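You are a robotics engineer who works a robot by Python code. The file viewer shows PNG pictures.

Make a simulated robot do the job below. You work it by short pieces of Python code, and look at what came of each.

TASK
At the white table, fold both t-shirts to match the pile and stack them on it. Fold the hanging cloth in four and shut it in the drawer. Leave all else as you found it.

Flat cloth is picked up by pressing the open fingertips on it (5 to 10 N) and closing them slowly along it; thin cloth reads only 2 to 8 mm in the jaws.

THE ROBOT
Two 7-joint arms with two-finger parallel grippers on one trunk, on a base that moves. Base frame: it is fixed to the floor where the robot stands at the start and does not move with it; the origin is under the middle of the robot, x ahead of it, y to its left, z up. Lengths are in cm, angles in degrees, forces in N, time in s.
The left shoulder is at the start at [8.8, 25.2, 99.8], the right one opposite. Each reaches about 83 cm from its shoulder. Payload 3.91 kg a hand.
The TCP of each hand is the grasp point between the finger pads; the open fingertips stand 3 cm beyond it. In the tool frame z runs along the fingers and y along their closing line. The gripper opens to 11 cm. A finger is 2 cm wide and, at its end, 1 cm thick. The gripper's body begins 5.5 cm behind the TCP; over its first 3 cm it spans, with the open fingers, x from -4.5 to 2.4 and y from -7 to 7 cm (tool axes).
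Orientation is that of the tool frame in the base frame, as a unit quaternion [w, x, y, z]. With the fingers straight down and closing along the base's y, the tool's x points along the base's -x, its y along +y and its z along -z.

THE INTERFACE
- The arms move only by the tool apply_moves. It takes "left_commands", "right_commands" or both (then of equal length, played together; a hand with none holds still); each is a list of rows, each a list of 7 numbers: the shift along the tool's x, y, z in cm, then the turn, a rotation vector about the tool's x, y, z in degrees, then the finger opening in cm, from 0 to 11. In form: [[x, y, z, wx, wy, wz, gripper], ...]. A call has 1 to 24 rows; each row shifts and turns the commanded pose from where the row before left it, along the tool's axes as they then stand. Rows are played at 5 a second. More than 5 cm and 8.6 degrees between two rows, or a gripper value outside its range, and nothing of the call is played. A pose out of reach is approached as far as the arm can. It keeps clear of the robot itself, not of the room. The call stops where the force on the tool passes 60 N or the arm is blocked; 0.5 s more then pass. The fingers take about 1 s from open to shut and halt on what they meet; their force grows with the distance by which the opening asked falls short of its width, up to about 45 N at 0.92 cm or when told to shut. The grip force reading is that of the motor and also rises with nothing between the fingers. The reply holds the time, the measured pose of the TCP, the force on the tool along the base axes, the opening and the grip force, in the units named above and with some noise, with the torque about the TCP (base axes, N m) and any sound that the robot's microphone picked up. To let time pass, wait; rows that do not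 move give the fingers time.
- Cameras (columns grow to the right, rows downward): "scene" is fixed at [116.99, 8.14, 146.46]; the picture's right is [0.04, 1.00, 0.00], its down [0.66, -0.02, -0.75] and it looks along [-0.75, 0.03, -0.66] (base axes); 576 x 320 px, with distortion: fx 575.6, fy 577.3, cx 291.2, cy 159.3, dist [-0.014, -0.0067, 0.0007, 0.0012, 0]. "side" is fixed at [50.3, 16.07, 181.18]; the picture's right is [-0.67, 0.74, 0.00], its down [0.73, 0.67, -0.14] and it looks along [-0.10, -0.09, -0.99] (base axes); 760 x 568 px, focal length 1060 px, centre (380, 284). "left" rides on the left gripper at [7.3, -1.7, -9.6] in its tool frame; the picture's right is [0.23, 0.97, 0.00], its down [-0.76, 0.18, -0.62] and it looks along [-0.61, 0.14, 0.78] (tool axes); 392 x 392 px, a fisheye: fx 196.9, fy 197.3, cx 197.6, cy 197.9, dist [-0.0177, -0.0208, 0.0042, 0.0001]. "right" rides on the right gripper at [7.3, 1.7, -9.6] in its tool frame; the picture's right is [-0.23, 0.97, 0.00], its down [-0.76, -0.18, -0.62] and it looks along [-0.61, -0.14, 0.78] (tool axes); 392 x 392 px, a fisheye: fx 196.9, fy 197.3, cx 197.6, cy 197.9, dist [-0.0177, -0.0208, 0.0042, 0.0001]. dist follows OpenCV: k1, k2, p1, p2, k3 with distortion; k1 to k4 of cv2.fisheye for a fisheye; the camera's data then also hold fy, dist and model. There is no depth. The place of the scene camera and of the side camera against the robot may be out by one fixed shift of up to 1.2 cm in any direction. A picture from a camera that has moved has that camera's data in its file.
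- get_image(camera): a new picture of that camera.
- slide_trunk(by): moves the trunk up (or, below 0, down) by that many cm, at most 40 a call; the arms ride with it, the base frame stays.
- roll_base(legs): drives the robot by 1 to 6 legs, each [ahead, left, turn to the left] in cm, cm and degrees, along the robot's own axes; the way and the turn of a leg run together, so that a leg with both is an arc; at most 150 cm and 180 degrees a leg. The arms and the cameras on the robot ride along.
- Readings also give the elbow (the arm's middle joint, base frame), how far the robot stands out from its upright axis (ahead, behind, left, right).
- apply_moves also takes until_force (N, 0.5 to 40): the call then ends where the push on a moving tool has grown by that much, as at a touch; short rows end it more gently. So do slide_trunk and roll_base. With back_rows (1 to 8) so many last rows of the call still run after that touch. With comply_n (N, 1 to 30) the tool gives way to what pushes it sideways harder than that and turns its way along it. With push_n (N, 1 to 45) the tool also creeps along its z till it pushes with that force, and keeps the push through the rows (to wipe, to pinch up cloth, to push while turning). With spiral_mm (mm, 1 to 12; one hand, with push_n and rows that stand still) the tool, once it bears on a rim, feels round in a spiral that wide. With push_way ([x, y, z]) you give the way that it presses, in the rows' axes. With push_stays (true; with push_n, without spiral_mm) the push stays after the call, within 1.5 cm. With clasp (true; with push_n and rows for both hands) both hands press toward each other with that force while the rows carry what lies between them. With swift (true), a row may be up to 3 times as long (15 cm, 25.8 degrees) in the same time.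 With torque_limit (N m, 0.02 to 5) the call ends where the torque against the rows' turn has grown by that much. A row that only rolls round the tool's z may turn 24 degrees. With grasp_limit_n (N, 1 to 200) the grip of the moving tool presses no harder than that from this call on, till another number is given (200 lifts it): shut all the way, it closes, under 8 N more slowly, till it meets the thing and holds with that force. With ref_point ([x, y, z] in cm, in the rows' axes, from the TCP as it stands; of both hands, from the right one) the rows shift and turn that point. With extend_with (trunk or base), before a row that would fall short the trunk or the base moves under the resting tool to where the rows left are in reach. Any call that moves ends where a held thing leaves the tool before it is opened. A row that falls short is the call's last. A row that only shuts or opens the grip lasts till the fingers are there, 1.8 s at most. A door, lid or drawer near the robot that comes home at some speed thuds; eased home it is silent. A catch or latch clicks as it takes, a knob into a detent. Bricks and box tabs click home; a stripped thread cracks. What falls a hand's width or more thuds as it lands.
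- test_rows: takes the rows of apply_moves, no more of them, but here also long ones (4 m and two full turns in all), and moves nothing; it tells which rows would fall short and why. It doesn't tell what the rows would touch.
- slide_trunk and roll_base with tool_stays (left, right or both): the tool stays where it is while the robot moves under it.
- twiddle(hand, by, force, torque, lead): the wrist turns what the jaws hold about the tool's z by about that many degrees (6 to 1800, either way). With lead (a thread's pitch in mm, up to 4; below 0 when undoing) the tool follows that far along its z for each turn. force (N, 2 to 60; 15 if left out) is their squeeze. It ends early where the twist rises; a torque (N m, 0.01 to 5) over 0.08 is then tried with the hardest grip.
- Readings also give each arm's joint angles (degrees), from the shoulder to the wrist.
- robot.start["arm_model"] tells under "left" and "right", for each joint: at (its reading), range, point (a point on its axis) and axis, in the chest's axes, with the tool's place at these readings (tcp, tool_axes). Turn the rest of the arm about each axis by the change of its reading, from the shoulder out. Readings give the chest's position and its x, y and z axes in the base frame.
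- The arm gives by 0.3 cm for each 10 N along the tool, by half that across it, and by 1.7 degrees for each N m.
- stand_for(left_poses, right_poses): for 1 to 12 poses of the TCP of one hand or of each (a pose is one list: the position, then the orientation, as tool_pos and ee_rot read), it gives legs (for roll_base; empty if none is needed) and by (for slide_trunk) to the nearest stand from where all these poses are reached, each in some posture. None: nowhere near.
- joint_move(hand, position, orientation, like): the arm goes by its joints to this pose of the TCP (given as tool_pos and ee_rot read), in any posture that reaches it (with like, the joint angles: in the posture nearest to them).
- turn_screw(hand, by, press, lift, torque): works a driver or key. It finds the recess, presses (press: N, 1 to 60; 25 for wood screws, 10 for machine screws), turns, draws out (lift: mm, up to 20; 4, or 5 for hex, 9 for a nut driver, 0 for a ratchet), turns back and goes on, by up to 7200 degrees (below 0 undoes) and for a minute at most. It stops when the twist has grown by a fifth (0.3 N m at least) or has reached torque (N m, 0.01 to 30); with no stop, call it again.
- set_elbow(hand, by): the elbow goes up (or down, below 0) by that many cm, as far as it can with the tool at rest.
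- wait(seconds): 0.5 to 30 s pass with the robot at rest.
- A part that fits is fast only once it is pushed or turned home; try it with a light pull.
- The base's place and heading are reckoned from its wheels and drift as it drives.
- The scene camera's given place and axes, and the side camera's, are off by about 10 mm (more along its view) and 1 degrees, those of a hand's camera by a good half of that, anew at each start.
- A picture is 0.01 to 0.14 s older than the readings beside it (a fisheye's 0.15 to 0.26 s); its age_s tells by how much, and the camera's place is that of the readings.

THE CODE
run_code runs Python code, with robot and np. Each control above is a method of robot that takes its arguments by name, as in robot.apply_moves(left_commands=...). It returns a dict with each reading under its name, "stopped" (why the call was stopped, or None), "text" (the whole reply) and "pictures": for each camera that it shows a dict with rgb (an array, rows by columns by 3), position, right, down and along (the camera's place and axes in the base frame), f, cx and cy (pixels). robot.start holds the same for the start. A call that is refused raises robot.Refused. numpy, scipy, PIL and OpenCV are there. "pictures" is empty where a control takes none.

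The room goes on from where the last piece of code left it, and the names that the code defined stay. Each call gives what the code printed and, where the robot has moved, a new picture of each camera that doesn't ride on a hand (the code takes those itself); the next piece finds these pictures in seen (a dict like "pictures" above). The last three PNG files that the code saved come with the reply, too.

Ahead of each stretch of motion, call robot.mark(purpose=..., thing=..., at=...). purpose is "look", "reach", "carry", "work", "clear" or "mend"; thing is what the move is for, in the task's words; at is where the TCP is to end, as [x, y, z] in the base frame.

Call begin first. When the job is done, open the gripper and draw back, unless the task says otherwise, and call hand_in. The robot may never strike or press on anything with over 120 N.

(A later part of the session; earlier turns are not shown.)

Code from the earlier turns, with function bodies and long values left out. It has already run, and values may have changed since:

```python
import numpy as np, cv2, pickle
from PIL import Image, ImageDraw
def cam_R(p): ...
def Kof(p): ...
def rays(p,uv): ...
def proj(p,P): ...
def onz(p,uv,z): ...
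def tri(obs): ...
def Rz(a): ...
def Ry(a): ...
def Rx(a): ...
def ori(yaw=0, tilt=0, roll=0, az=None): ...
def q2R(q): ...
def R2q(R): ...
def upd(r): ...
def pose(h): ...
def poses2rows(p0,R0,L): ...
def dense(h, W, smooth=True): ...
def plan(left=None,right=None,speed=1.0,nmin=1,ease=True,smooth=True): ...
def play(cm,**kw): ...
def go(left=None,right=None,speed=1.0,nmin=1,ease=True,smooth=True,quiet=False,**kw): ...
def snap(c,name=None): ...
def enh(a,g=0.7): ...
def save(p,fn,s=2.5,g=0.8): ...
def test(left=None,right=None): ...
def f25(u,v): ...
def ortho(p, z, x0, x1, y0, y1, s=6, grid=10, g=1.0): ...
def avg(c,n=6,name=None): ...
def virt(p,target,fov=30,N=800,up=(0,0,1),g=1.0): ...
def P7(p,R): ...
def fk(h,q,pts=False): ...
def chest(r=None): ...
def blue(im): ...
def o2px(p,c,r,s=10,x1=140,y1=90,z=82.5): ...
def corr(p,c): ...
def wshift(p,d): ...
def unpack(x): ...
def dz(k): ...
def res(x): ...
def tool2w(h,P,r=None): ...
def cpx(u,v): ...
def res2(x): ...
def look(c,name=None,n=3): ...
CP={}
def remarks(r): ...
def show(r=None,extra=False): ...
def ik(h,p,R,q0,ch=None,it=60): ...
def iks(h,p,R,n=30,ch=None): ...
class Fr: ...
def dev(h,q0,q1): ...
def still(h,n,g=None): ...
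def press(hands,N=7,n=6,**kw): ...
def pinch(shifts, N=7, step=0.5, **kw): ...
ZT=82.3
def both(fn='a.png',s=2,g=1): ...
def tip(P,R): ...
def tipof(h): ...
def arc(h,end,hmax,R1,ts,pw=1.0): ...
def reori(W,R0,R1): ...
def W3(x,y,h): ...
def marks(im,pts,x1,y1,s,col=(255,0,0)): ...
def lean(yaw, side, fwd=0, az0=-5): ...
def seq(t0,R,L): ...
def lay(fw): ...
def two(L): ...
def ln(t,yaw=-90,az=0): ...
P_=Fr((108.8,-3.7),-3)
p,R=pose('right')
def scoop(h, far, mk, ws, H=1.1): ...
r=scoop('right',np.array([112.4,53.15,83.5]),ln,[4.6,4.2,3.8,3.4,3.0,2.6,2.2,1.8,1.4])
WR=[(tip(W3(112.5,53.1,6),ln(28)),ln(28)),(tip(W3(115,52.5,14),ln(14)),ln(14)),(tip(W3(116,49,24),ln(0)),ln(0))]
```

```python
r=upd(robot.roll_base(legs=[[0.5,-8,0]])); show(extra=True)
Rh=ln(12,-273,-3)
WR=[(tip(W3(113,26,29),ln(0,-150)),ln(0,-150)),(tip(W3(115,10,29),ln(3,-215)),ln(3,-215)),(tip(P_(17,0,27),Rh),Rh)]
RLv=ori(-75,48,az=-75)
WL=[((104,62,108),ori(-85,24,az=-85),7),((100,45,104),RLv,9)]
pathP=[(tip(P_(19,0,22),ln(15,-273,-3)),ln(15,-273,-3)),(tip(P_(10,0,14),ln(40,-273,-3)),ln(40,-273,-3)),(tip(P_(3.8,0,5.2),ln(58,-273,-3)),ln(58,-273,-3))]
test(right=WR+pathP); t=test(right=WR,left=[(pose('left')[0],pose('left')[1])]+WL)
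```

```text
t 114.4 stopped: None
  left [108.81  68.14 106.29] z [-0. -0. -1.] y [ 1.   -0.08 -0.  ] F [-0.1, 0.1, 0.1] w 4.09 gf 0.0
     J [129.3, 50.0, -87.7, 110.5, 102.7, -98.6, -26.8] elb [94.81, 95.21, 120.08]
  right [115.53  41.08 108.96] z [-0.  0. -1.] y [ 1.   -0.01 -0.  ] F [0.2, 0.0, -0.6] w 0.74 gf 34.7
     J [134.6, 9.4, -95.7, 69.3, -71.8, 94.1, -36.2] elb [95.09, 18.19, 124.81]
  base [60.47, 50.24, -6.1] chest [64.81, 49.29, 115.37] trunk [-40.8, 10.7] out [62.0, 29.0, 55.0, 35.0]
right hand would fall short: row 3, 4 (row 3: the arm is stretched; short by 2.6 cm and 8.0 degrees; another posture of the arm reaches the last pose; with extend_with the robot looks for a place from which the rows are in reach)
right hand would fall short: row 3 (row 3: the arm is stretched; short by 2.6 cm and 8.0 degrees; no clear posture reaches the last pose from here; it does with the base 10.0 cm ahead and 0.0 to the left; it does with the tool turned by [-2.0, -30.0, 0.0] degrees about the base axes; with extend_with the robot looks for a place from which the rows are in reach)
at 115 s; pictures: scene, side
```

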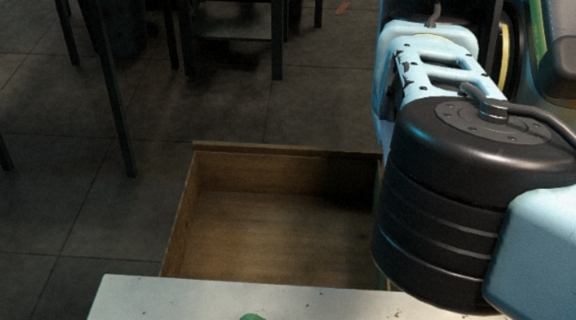

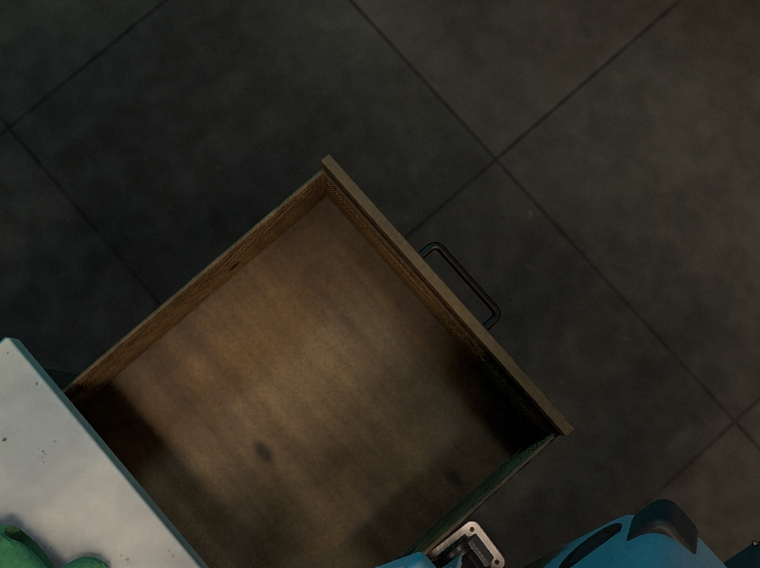

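```python
Rh=ln(28,-273,-3)
WR=[(tip(W3(113,26,28),ln(0,-150)),ln(0,-150)),(tip(W3(117,8,28),ln(12,-215)),ln(12,-215)),(tip(P_(17,0,26),Rh),Rh)]
pathP=[(tip(P_(18,0,22),Rh),Rh),(tip(P_(10,0,14),ln(42,-273,-3)),ln(42,-273,-3)),(tip(P_(3.8,0,5.2),ln(58,-273,-3)),ln(58,-273,-3))]
WL=[((107,66,107),ori(-92,5,az=-92),5),((103,58,107),ori(-85,24,az=-85),7),((100,45,104),RLv,9)]
t0=test(right=WR+pathP); t=test(right=WR,left=WL)
if 'every row' in t['text'] and 'every row' in t0['text']:
    go(right=WR,left=WL,speed=.7); show(extra=True); a,b=both()
    im,vp=virt(a,(120,-4,96),50,900); Image.fromarray(im).save('b.png')
```

```text
every row is in reach
every row is in reach
t 123.9 stopped: None
  left [ 99.92  45.07 104.05] z [ 0.19 -0.72 -0.67] y [ 0.97  0.26 -0.  ] F [-0.6, -0.7, -0.1] w 8.9 gf 0.1
  right [124.5   -4.42 110.94] z [ 0.47 -0.03 -0.88] y [-0.88  0.05 -0.47] F [-1.2, 0.3, 0.1] w 0.68 gf 31.5
  >> ["left joints allow a turn about the tool's z of: [320.0, -170.0]", "right joints allow a turn about the tool's z of: [80.0, -260.0]"]
t 123.9 stopped: None
  left [ 99.92  45.07 104.05] z [ 0.19 -0.72 -0.67] y [ 0.97  0.26 -0.  ] F [-0.6, -0.7, -0.1] w 8.9 gf 0.1
     J [114.3, 38.3, -83.9, 132.9, 68.3, -52.0, 33.5] elb [99.09, 89.38, 114.12]
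  right [124.5   -4.42 110.94] z [ 0.47 -0.03 -0.88] y [-0.88  0.05 -0.47] F [-1.2, 0.3, 0.1] w 0.68 gf 31.5
     J [137.7, 45.4, -108.6, 51.4, -77.3, 69.4, 91.4] elb [85.28, -0.11, 123.08]
  base [60.47, 50.22, -6.1] chest [64.81, 49.37, 115.48] trunk [-40.8, 10.7] out [72.0, 29.0, 50.0, 58.0]
  >> ["left joints allow a turn about the tool's z of: [320.0, -170.0]", "right joints allow a turn about the tool's z of: [80.0, -260.0]"]
at 125 s; pictures: scene, side, a.png, b.png
```

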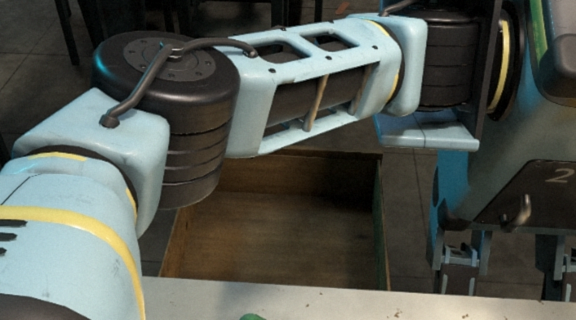

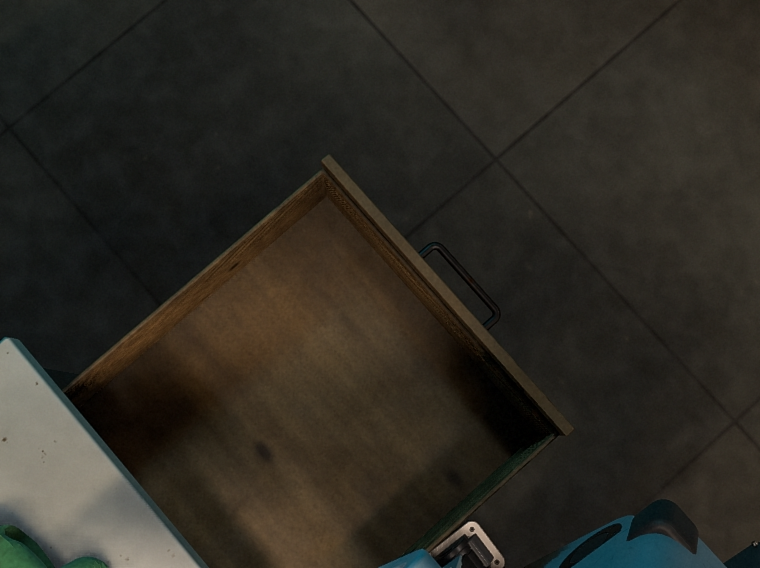

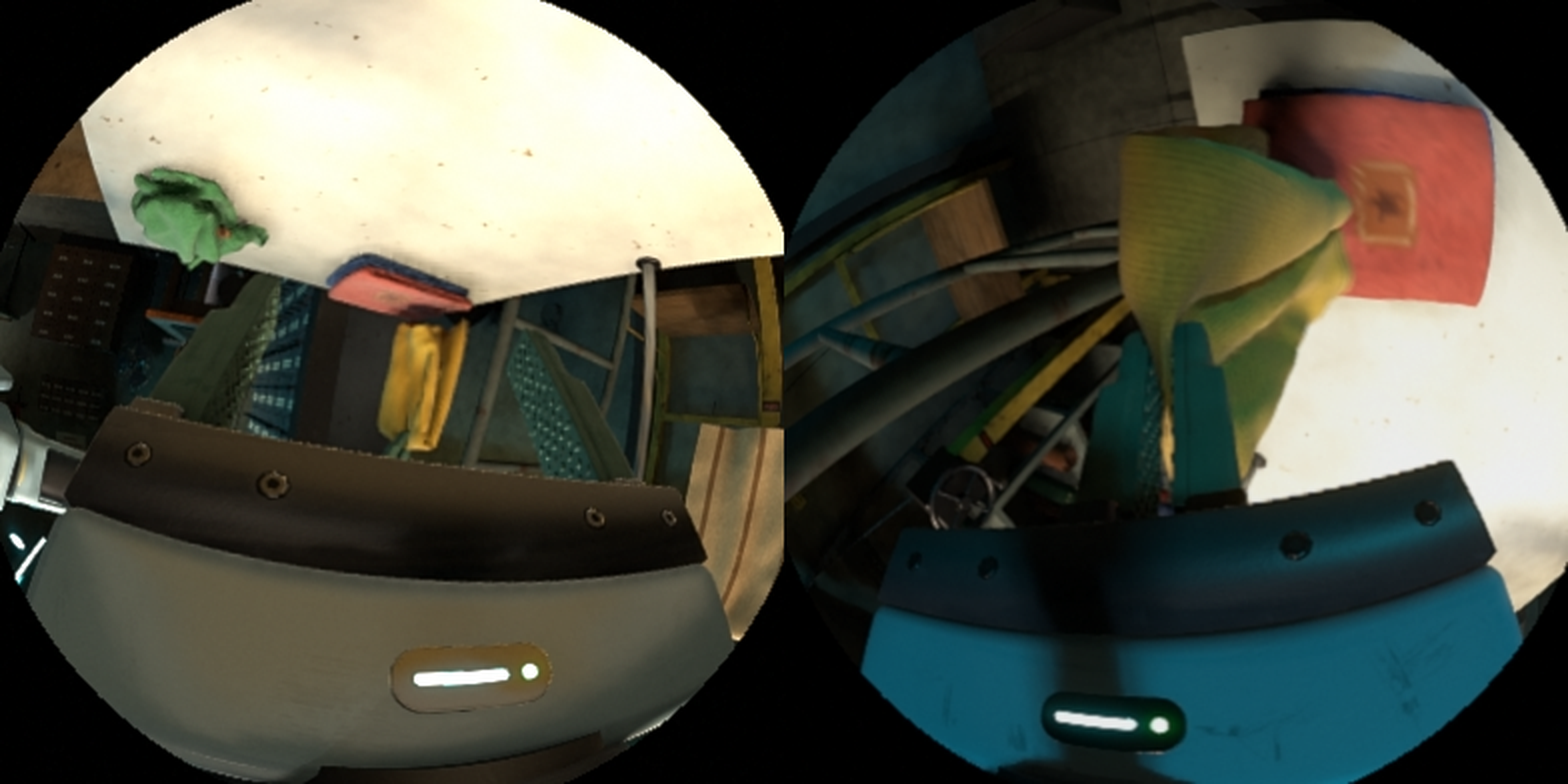

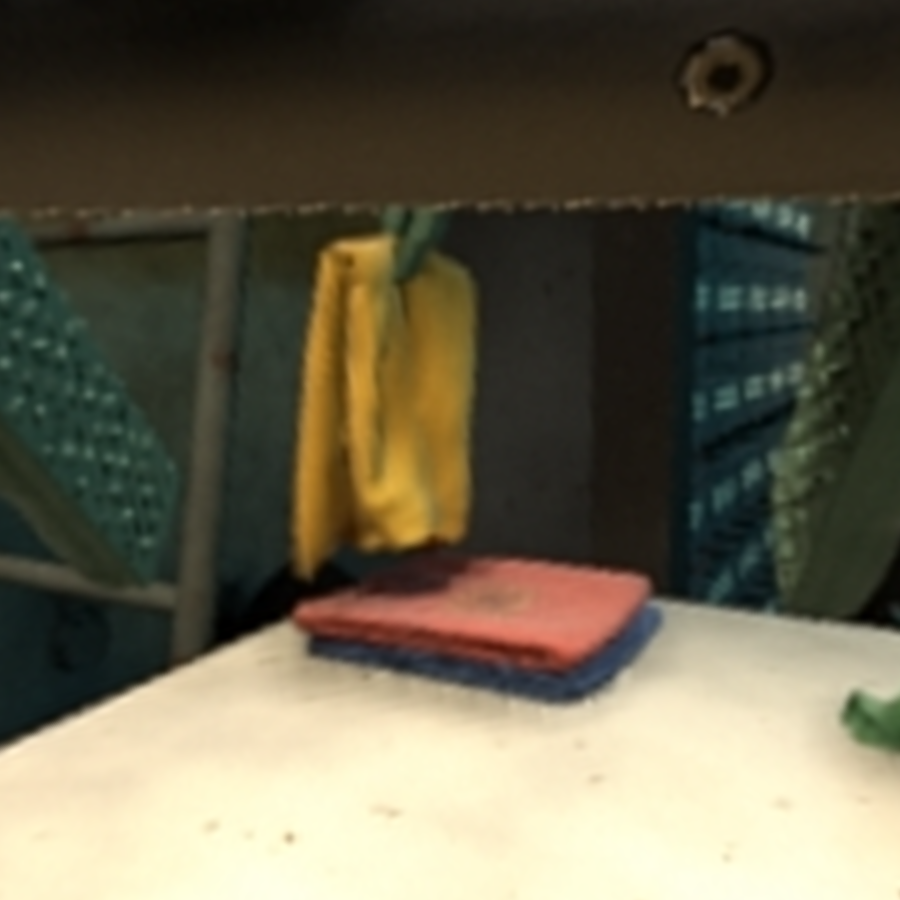

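```python
def onplane(p,uv,n,d):
    D=rays(p,uv); o=np.array(p['position']); n=np.array(n,float); t=(d-o@n)/(D@n); return o+D*t[:,None]
print(onplane(vp,[(303,580),(365,548),(335,243),(295,615),(565,665),(310,650),(565,700)],(0,1,0),3.8))
print(onplane(vp,[(400,283),(435,540)],(0,1,0),-4.4), tipof('right'))
print(onplane(vp,[(468,540),(472,275),(650,580)],(0,1,0),-12.2))
Image.fromarray(ortho(b,86.1,100,140,-22,14,20,grid=5,g=.7)).save('b.png')
```

```text
[[126.99   3.8   88.21]
 [122.47   3.8   90.76]
 [124.23   3.8  109.38]
 [127.65   3.8   85.79]
 [109.53   3.8   85.06]
 [126.58   3.8   83.58]
 [109.5    3.8   82.94]]
[[123.85  -4.4  107.2 ]
 [121.3   -4.4   89.54]] [125.9   -4.5  108.29]
[[121.91 -12.2   87.73]
 [121.65 -12.2  107.95]
 [107.78 -12.2   86.1 ]]
at 125 s; pictures: b.png
```

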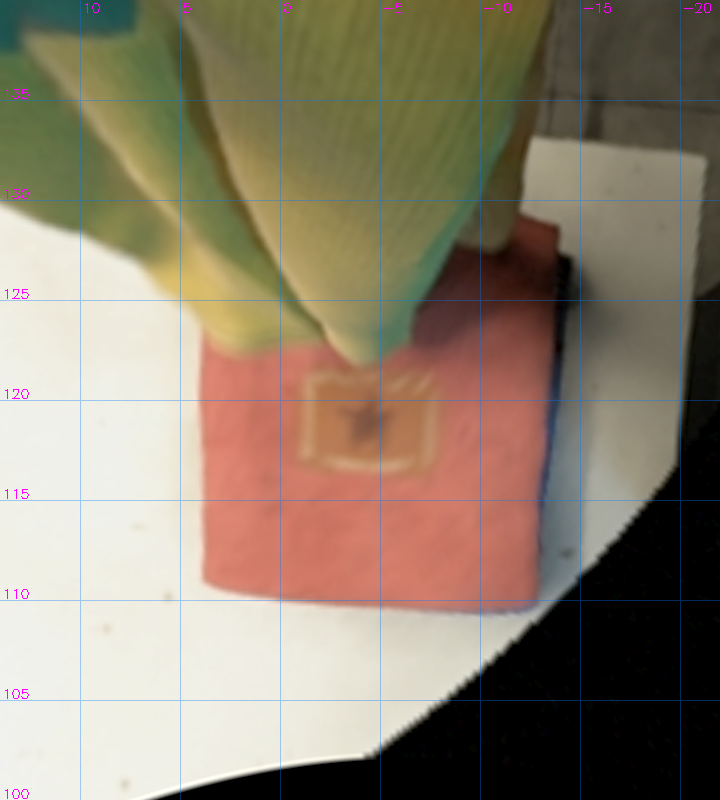

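```python
P_=Fr((109.8,-4.5),-2); HP=86.1-ZT
def pp(u,dz,t,v=0): R=ln(t,-272,-2); return (tip(P_(u,v,HP+dz),R),R)
lay_=[pp(19,17.5,44),pp(15,15,46),pp(11,11.5,50),pp(7,7,54),pp(4,3.4,57),pp(2.2,1.7,58)]
t=test(right=[pp(21.5,21.5,40),pp(22,19.5,43)]+lay_)
if 'every row' in t['text']:
    go(right=[pp(21.5,21.5,40),pp(22,19.5,43)],speed=.4); a,b=both()
    im,vp=virt(a,(120,-4,96),50,900); Image.fromarray(im).save('b.png')
```

```text
every row is in reach
t 127.1 stopped: None
  left [ 99.92  45.05 104.07] z [ 0.19 -0.72 -0.67] y [ 0.97  0.26 -0.  ] F [-0.3, -0.7, -0.1] w 8.9 gf 0.2
  right [129.68  -5.19 107.76] z [ 0.68 -0.02 -0.73] y [-0.73  0.02 -0.68] F [-1.2, 0.4, 0.5] w 0.65 gf 30.9
  >> ["right joints allow a turn about the tool's z of: [90.0, -260.0]"]
at 128 s; pictures: scene, side, a.png, b.png
```

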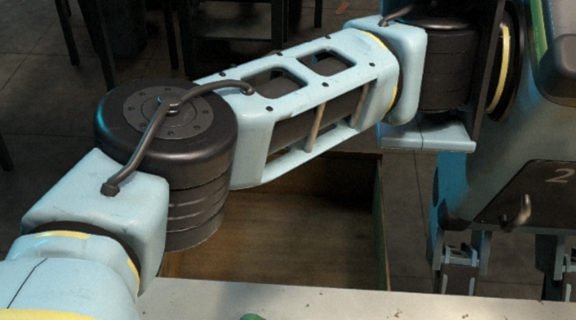

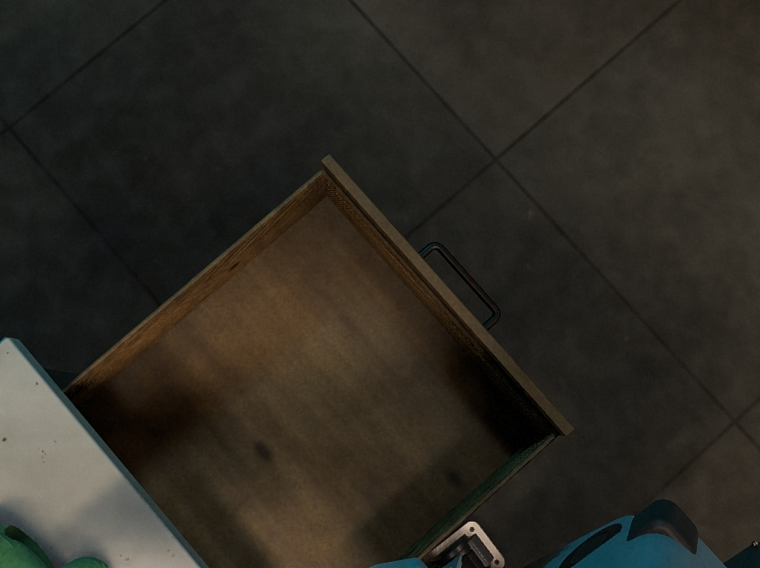

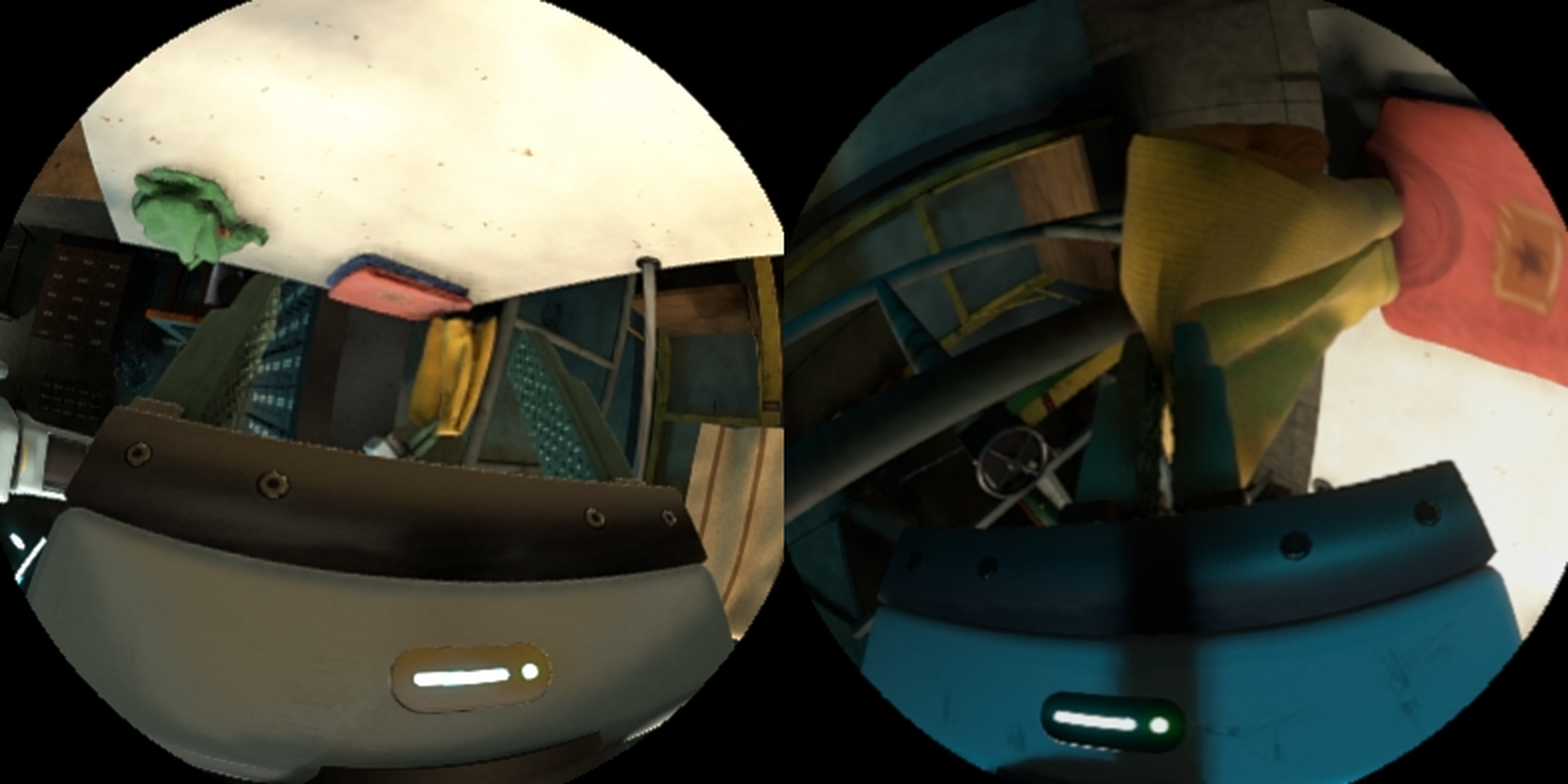

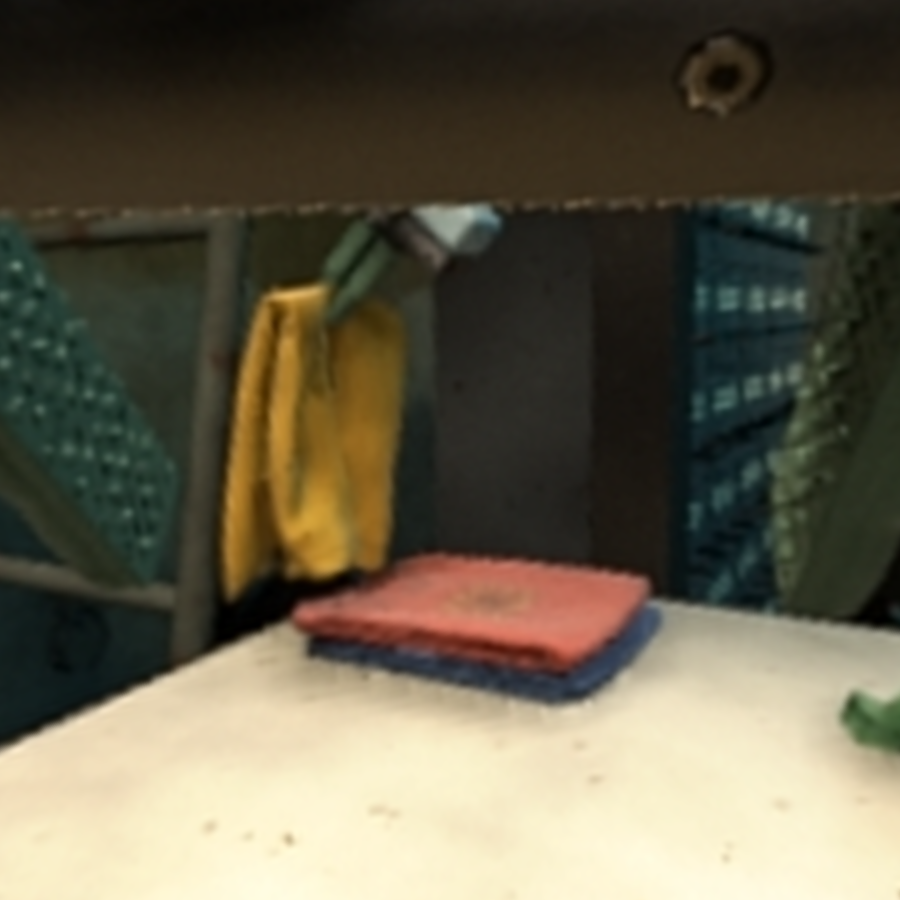

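```python
go(right=[pp(22.2,17.5,44),pp(19.5,16,45),pp(15,14.2,47),pp(11,11.3,50)],speed=.35); a,b=both()
im,vp=virt(a,(120,-4,96),50,900); Image.fromarray(im).save('b.png')
```

```text
t 130.6 stopped: None
  left [ 99.93  45.08 104.06] z [ 0.19 -0.72 -0.67] y [ 0.97  0.26 -0.  ] F [-0.4, -0.5, -0.2] w 8.9 gf 0.0
  right [118.53  -4.73  99.37] z [ 0.77 -0.03 -0.64] y [-0.64  0.02 -0.77] F [-1.2, 0.4, 1.3] w 0.65 gf 31.5
  >> ["right joints allow a turn about the tool's z of: [50.0, -290.0]"]
at 132 s; pictures: scene, side, a.png, b.png
```

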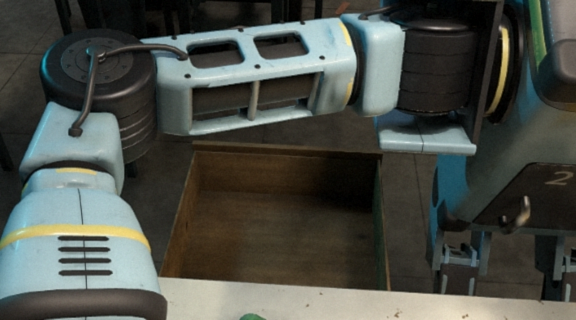

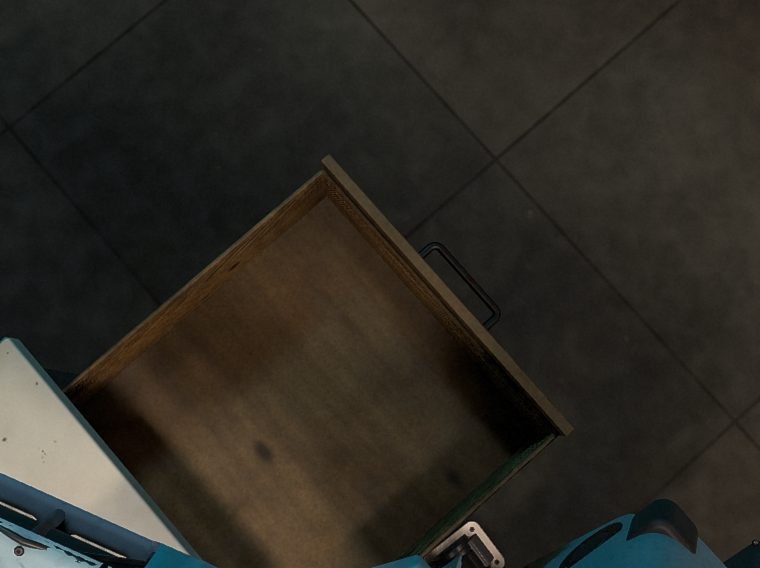

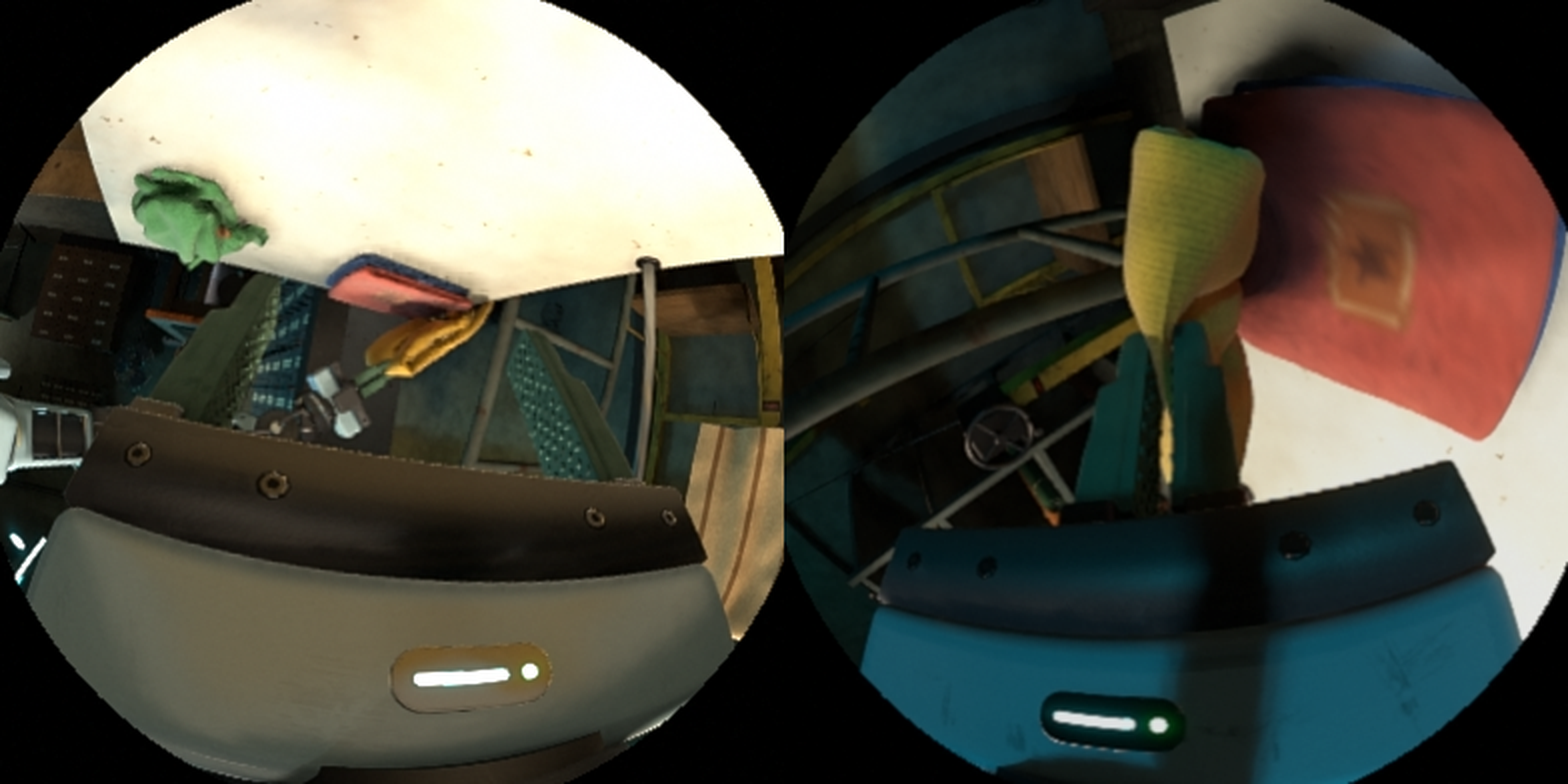

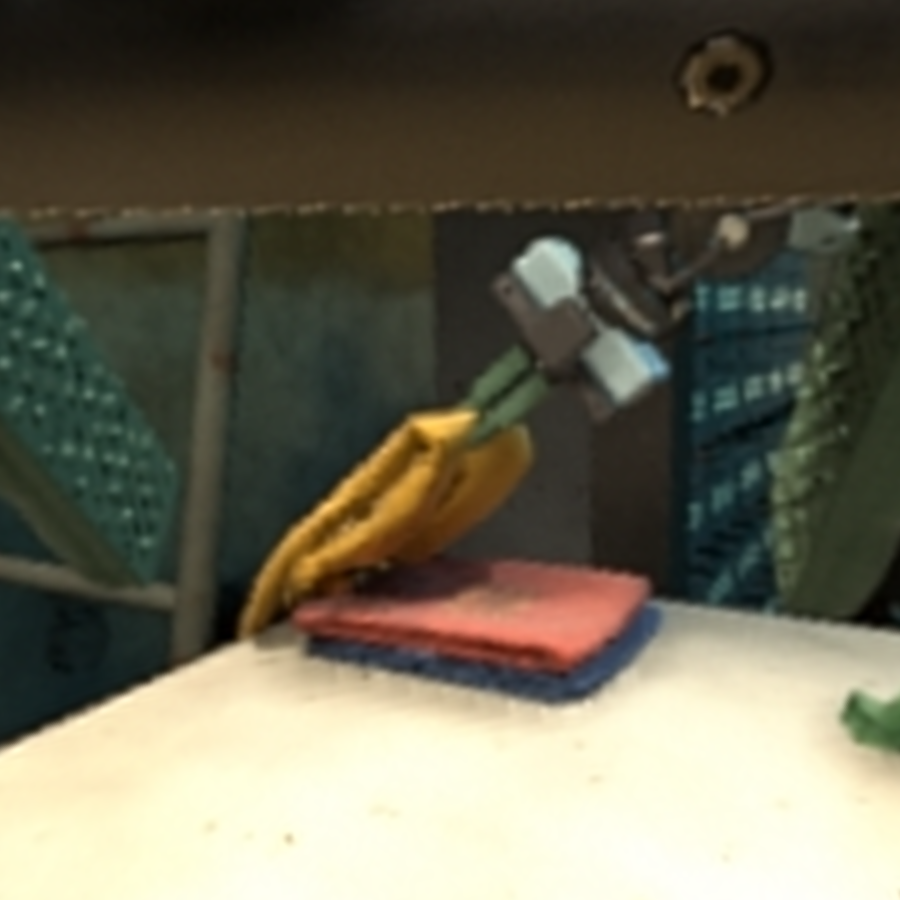

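```python
go(right=[pp(7,7.4,54),pp(4,3.8,57),pp(2.2,1.8,58)],speed=.35); a,b=both()
im,vp=virt(a,(120,-4,92),40,900); Image.fromarray(im).save('b.png')
```

```text
t 133.7 stopped: None
  left [ 99.92  45.08 104.07] z [ 0.19 -0.72 -0.67] y [ 0.97  0.26 -0.  ] F [-0.6, -0.5, -0.2] w 8.9 gf 0.0
  right [109.48  -4.45  89.5 ] z [ 0.85 -0.03 -0.53] y [-0.53  0.02 -0.85] F [-0.3, 0.8, 2.9] w 0.68 gf 31.8
  >> ["right joints allow a turn about the tool's z of: [10.0, -330.0]"]
at 135 s; pictures: scene, side, a.png, b.png
```

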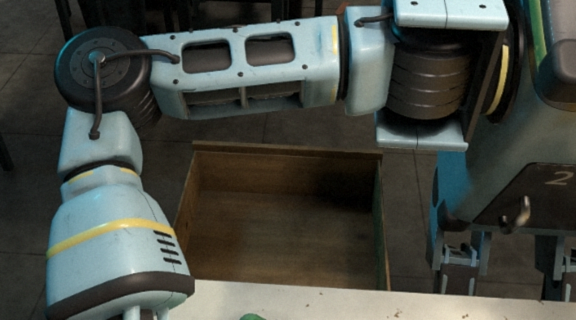

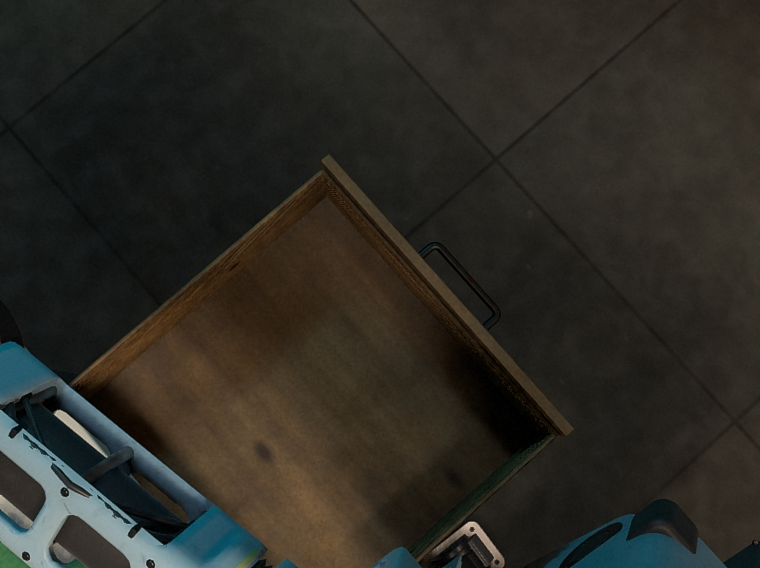

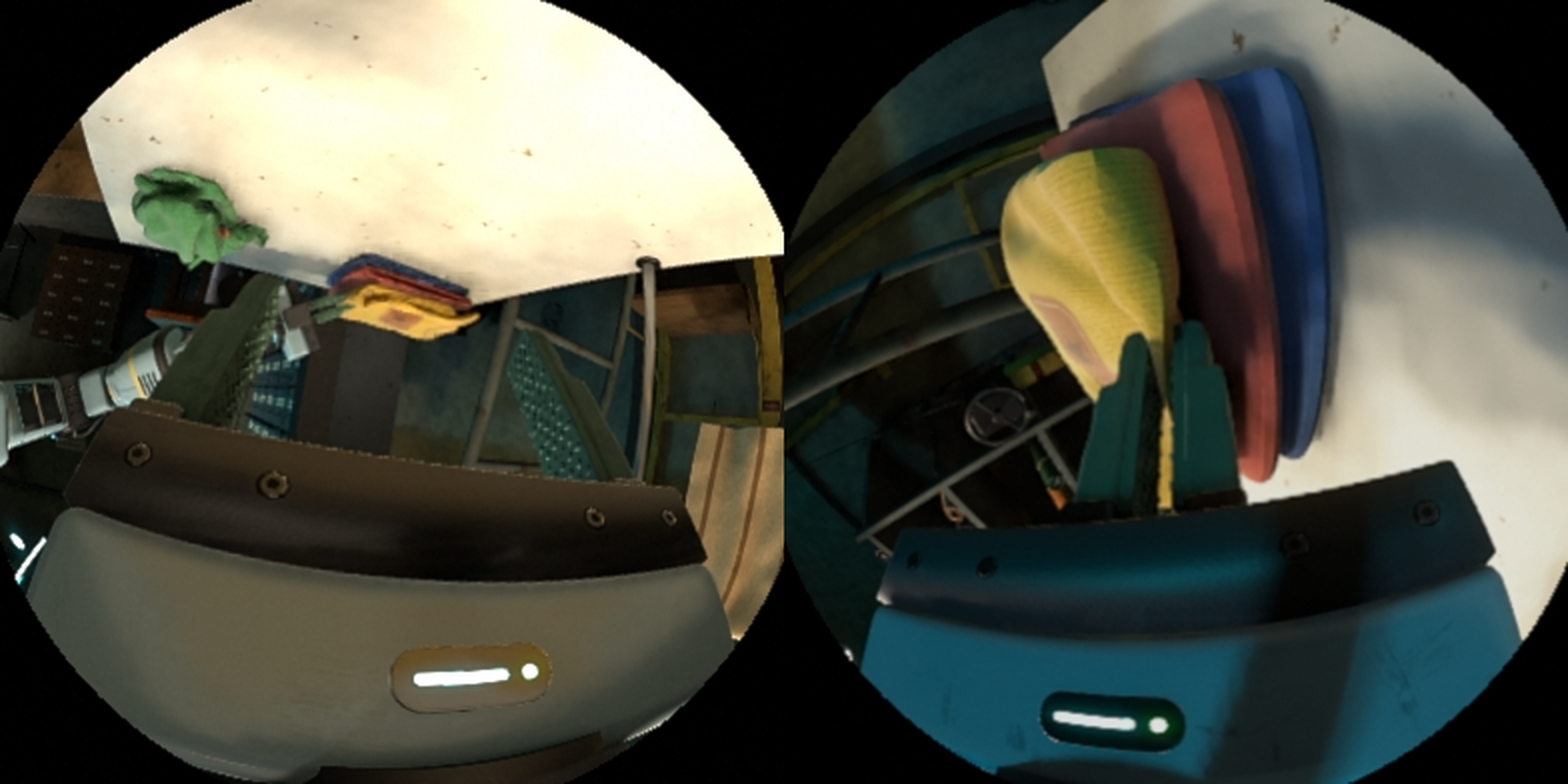

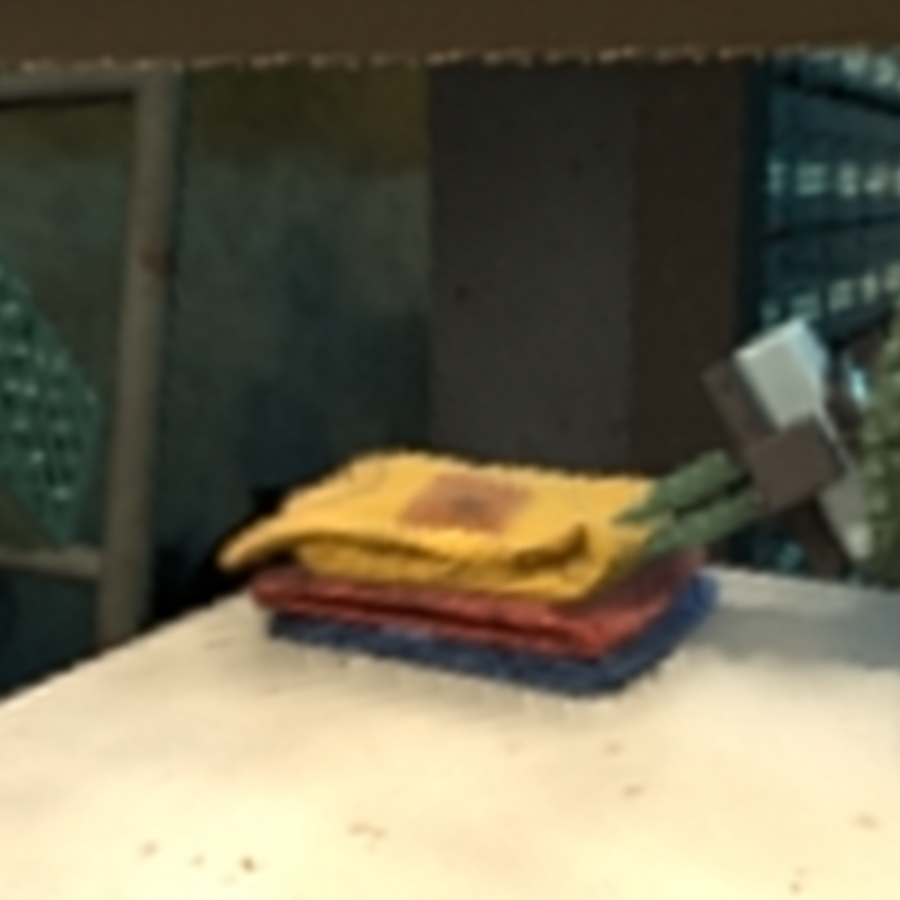

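```python
go(right=[pp(0.9,1.7,58)],nmin=3,ease=False,quiet=True)
robot.mark(purpose="clear",thing="folded yellow t-shirt",at=[100,0,108])
go(right=[(*pp(0.8,1.9,57),2.4)],nmin=4,ease=False,quiet=True)
Rv=ori(-186,0)
WR=[(*pp(-2.5,2.0,55),2.6),(*pp(-5,6,45),3.5),((103,-2,101),ln(15,-235,-2),6),((100,0,108),Rv,8)]
t=test(right=WR)
if 'every row' in t['text']:
    go(right=WR[:1],speed=.3,quiet=True); go(right=WR[1:]); a,b=both()
    im,vp=virt(a,(120,-4,92),40,700); im2,_=virt(a,(85,3,85),45,700); Image.fromarray(np.hstack([im,im2])).save('b.png')
```

```text
every row is in reach
t 144.5 stopped: None
  left [ 99.91  45.06 104.06] z [ 0.19 -0.72 -0.67] y [ 0.97  0.26 -0.  ] F [-0.3, -0.5, -0.3] w 8.9 gf 0.0
  right [100.    -0.11 108.  ] z [-0.01  0.   -1.  ] y [-0.11 -0.99 -0.  ] F [0.0, 0.0, -0.2] w 8.09 gf 0.1
  >> ["right joints allow a turn about the tool's z of: [140.0, -200.0]"]
at 145 s; pictures: scene, side, a.png, b.png
```

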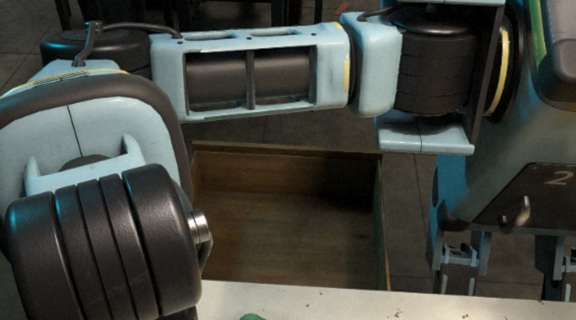

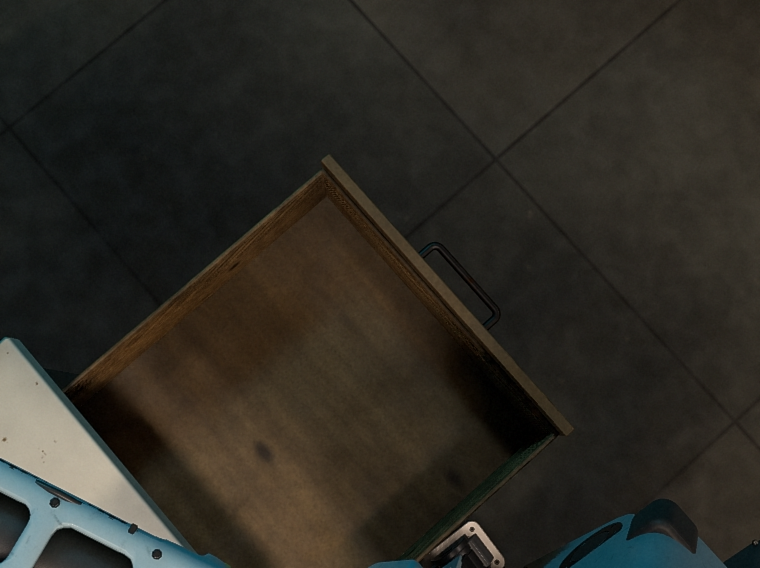

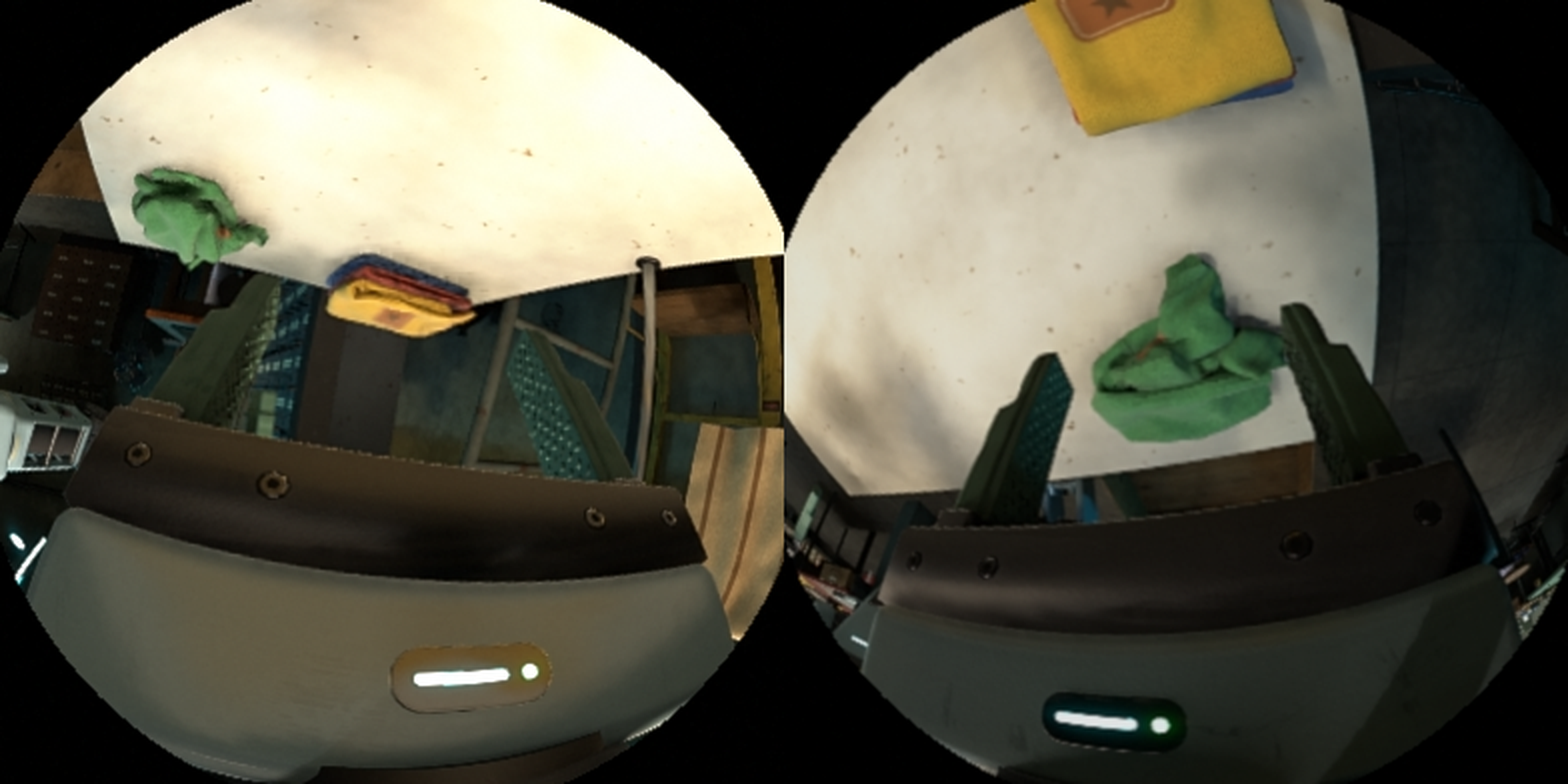

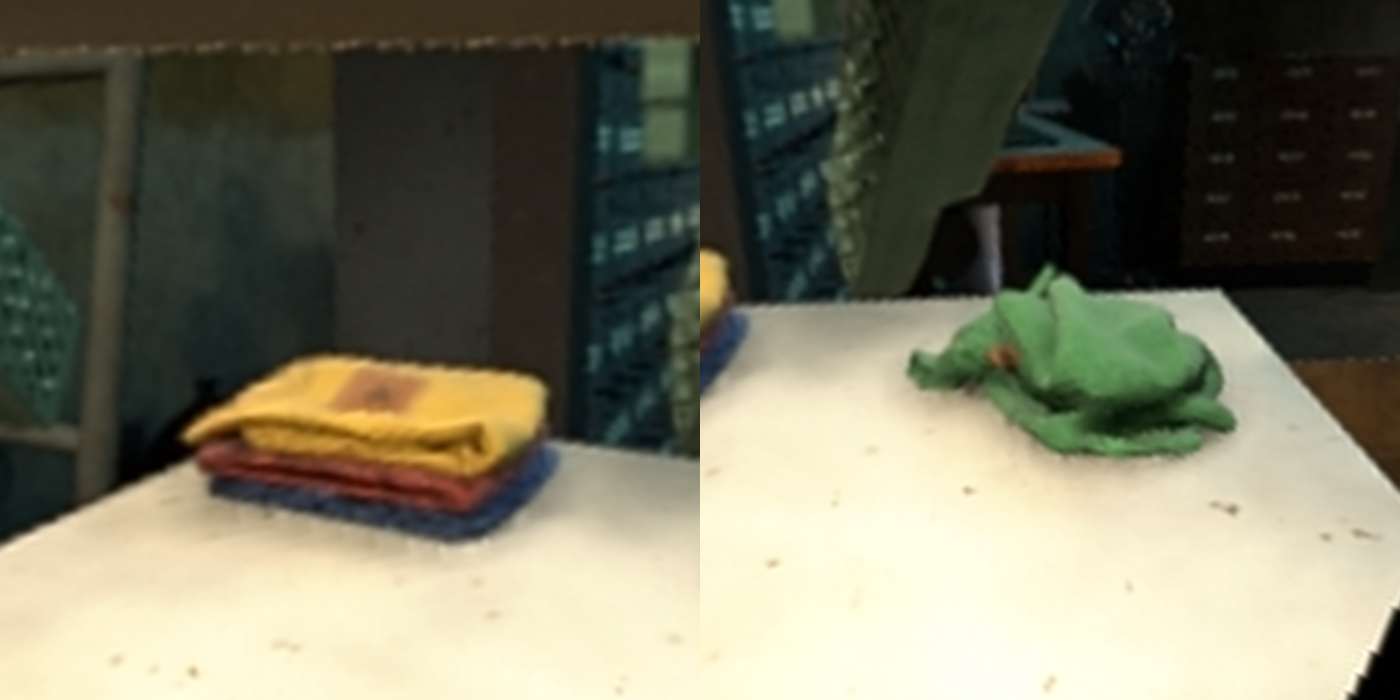

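```python
b=look('right','G1',6); a=look('left','G1l',6)
v1,vp1=virt(b,(86,2,85),48,750,up=(-1,0,0),g=.7); v2,vp2=virt(CP['R3'],(85,3,85),40,750,up=(1,0,0),g=.7)
Image.fromarray(np.hstack([v1,v2])).save('a.png')
v3,vp3=virt(CP['R2'],(85,3,85),28,750,up=(1,0,0),g=.7); v4,vp4=virt(CP['R1'],(85,3,85),34,750,up=(1,0,0),g=.7)
Image.fromarray(np.hstack([v3,v4])).save('b.png')
Image.fromarray(ortho(b,88.5,100,135,-22,14,20,grid=5,g=.8)).save('c.png')
```

```text
at 145 s; pictures: a.png, b.png, c.png
```

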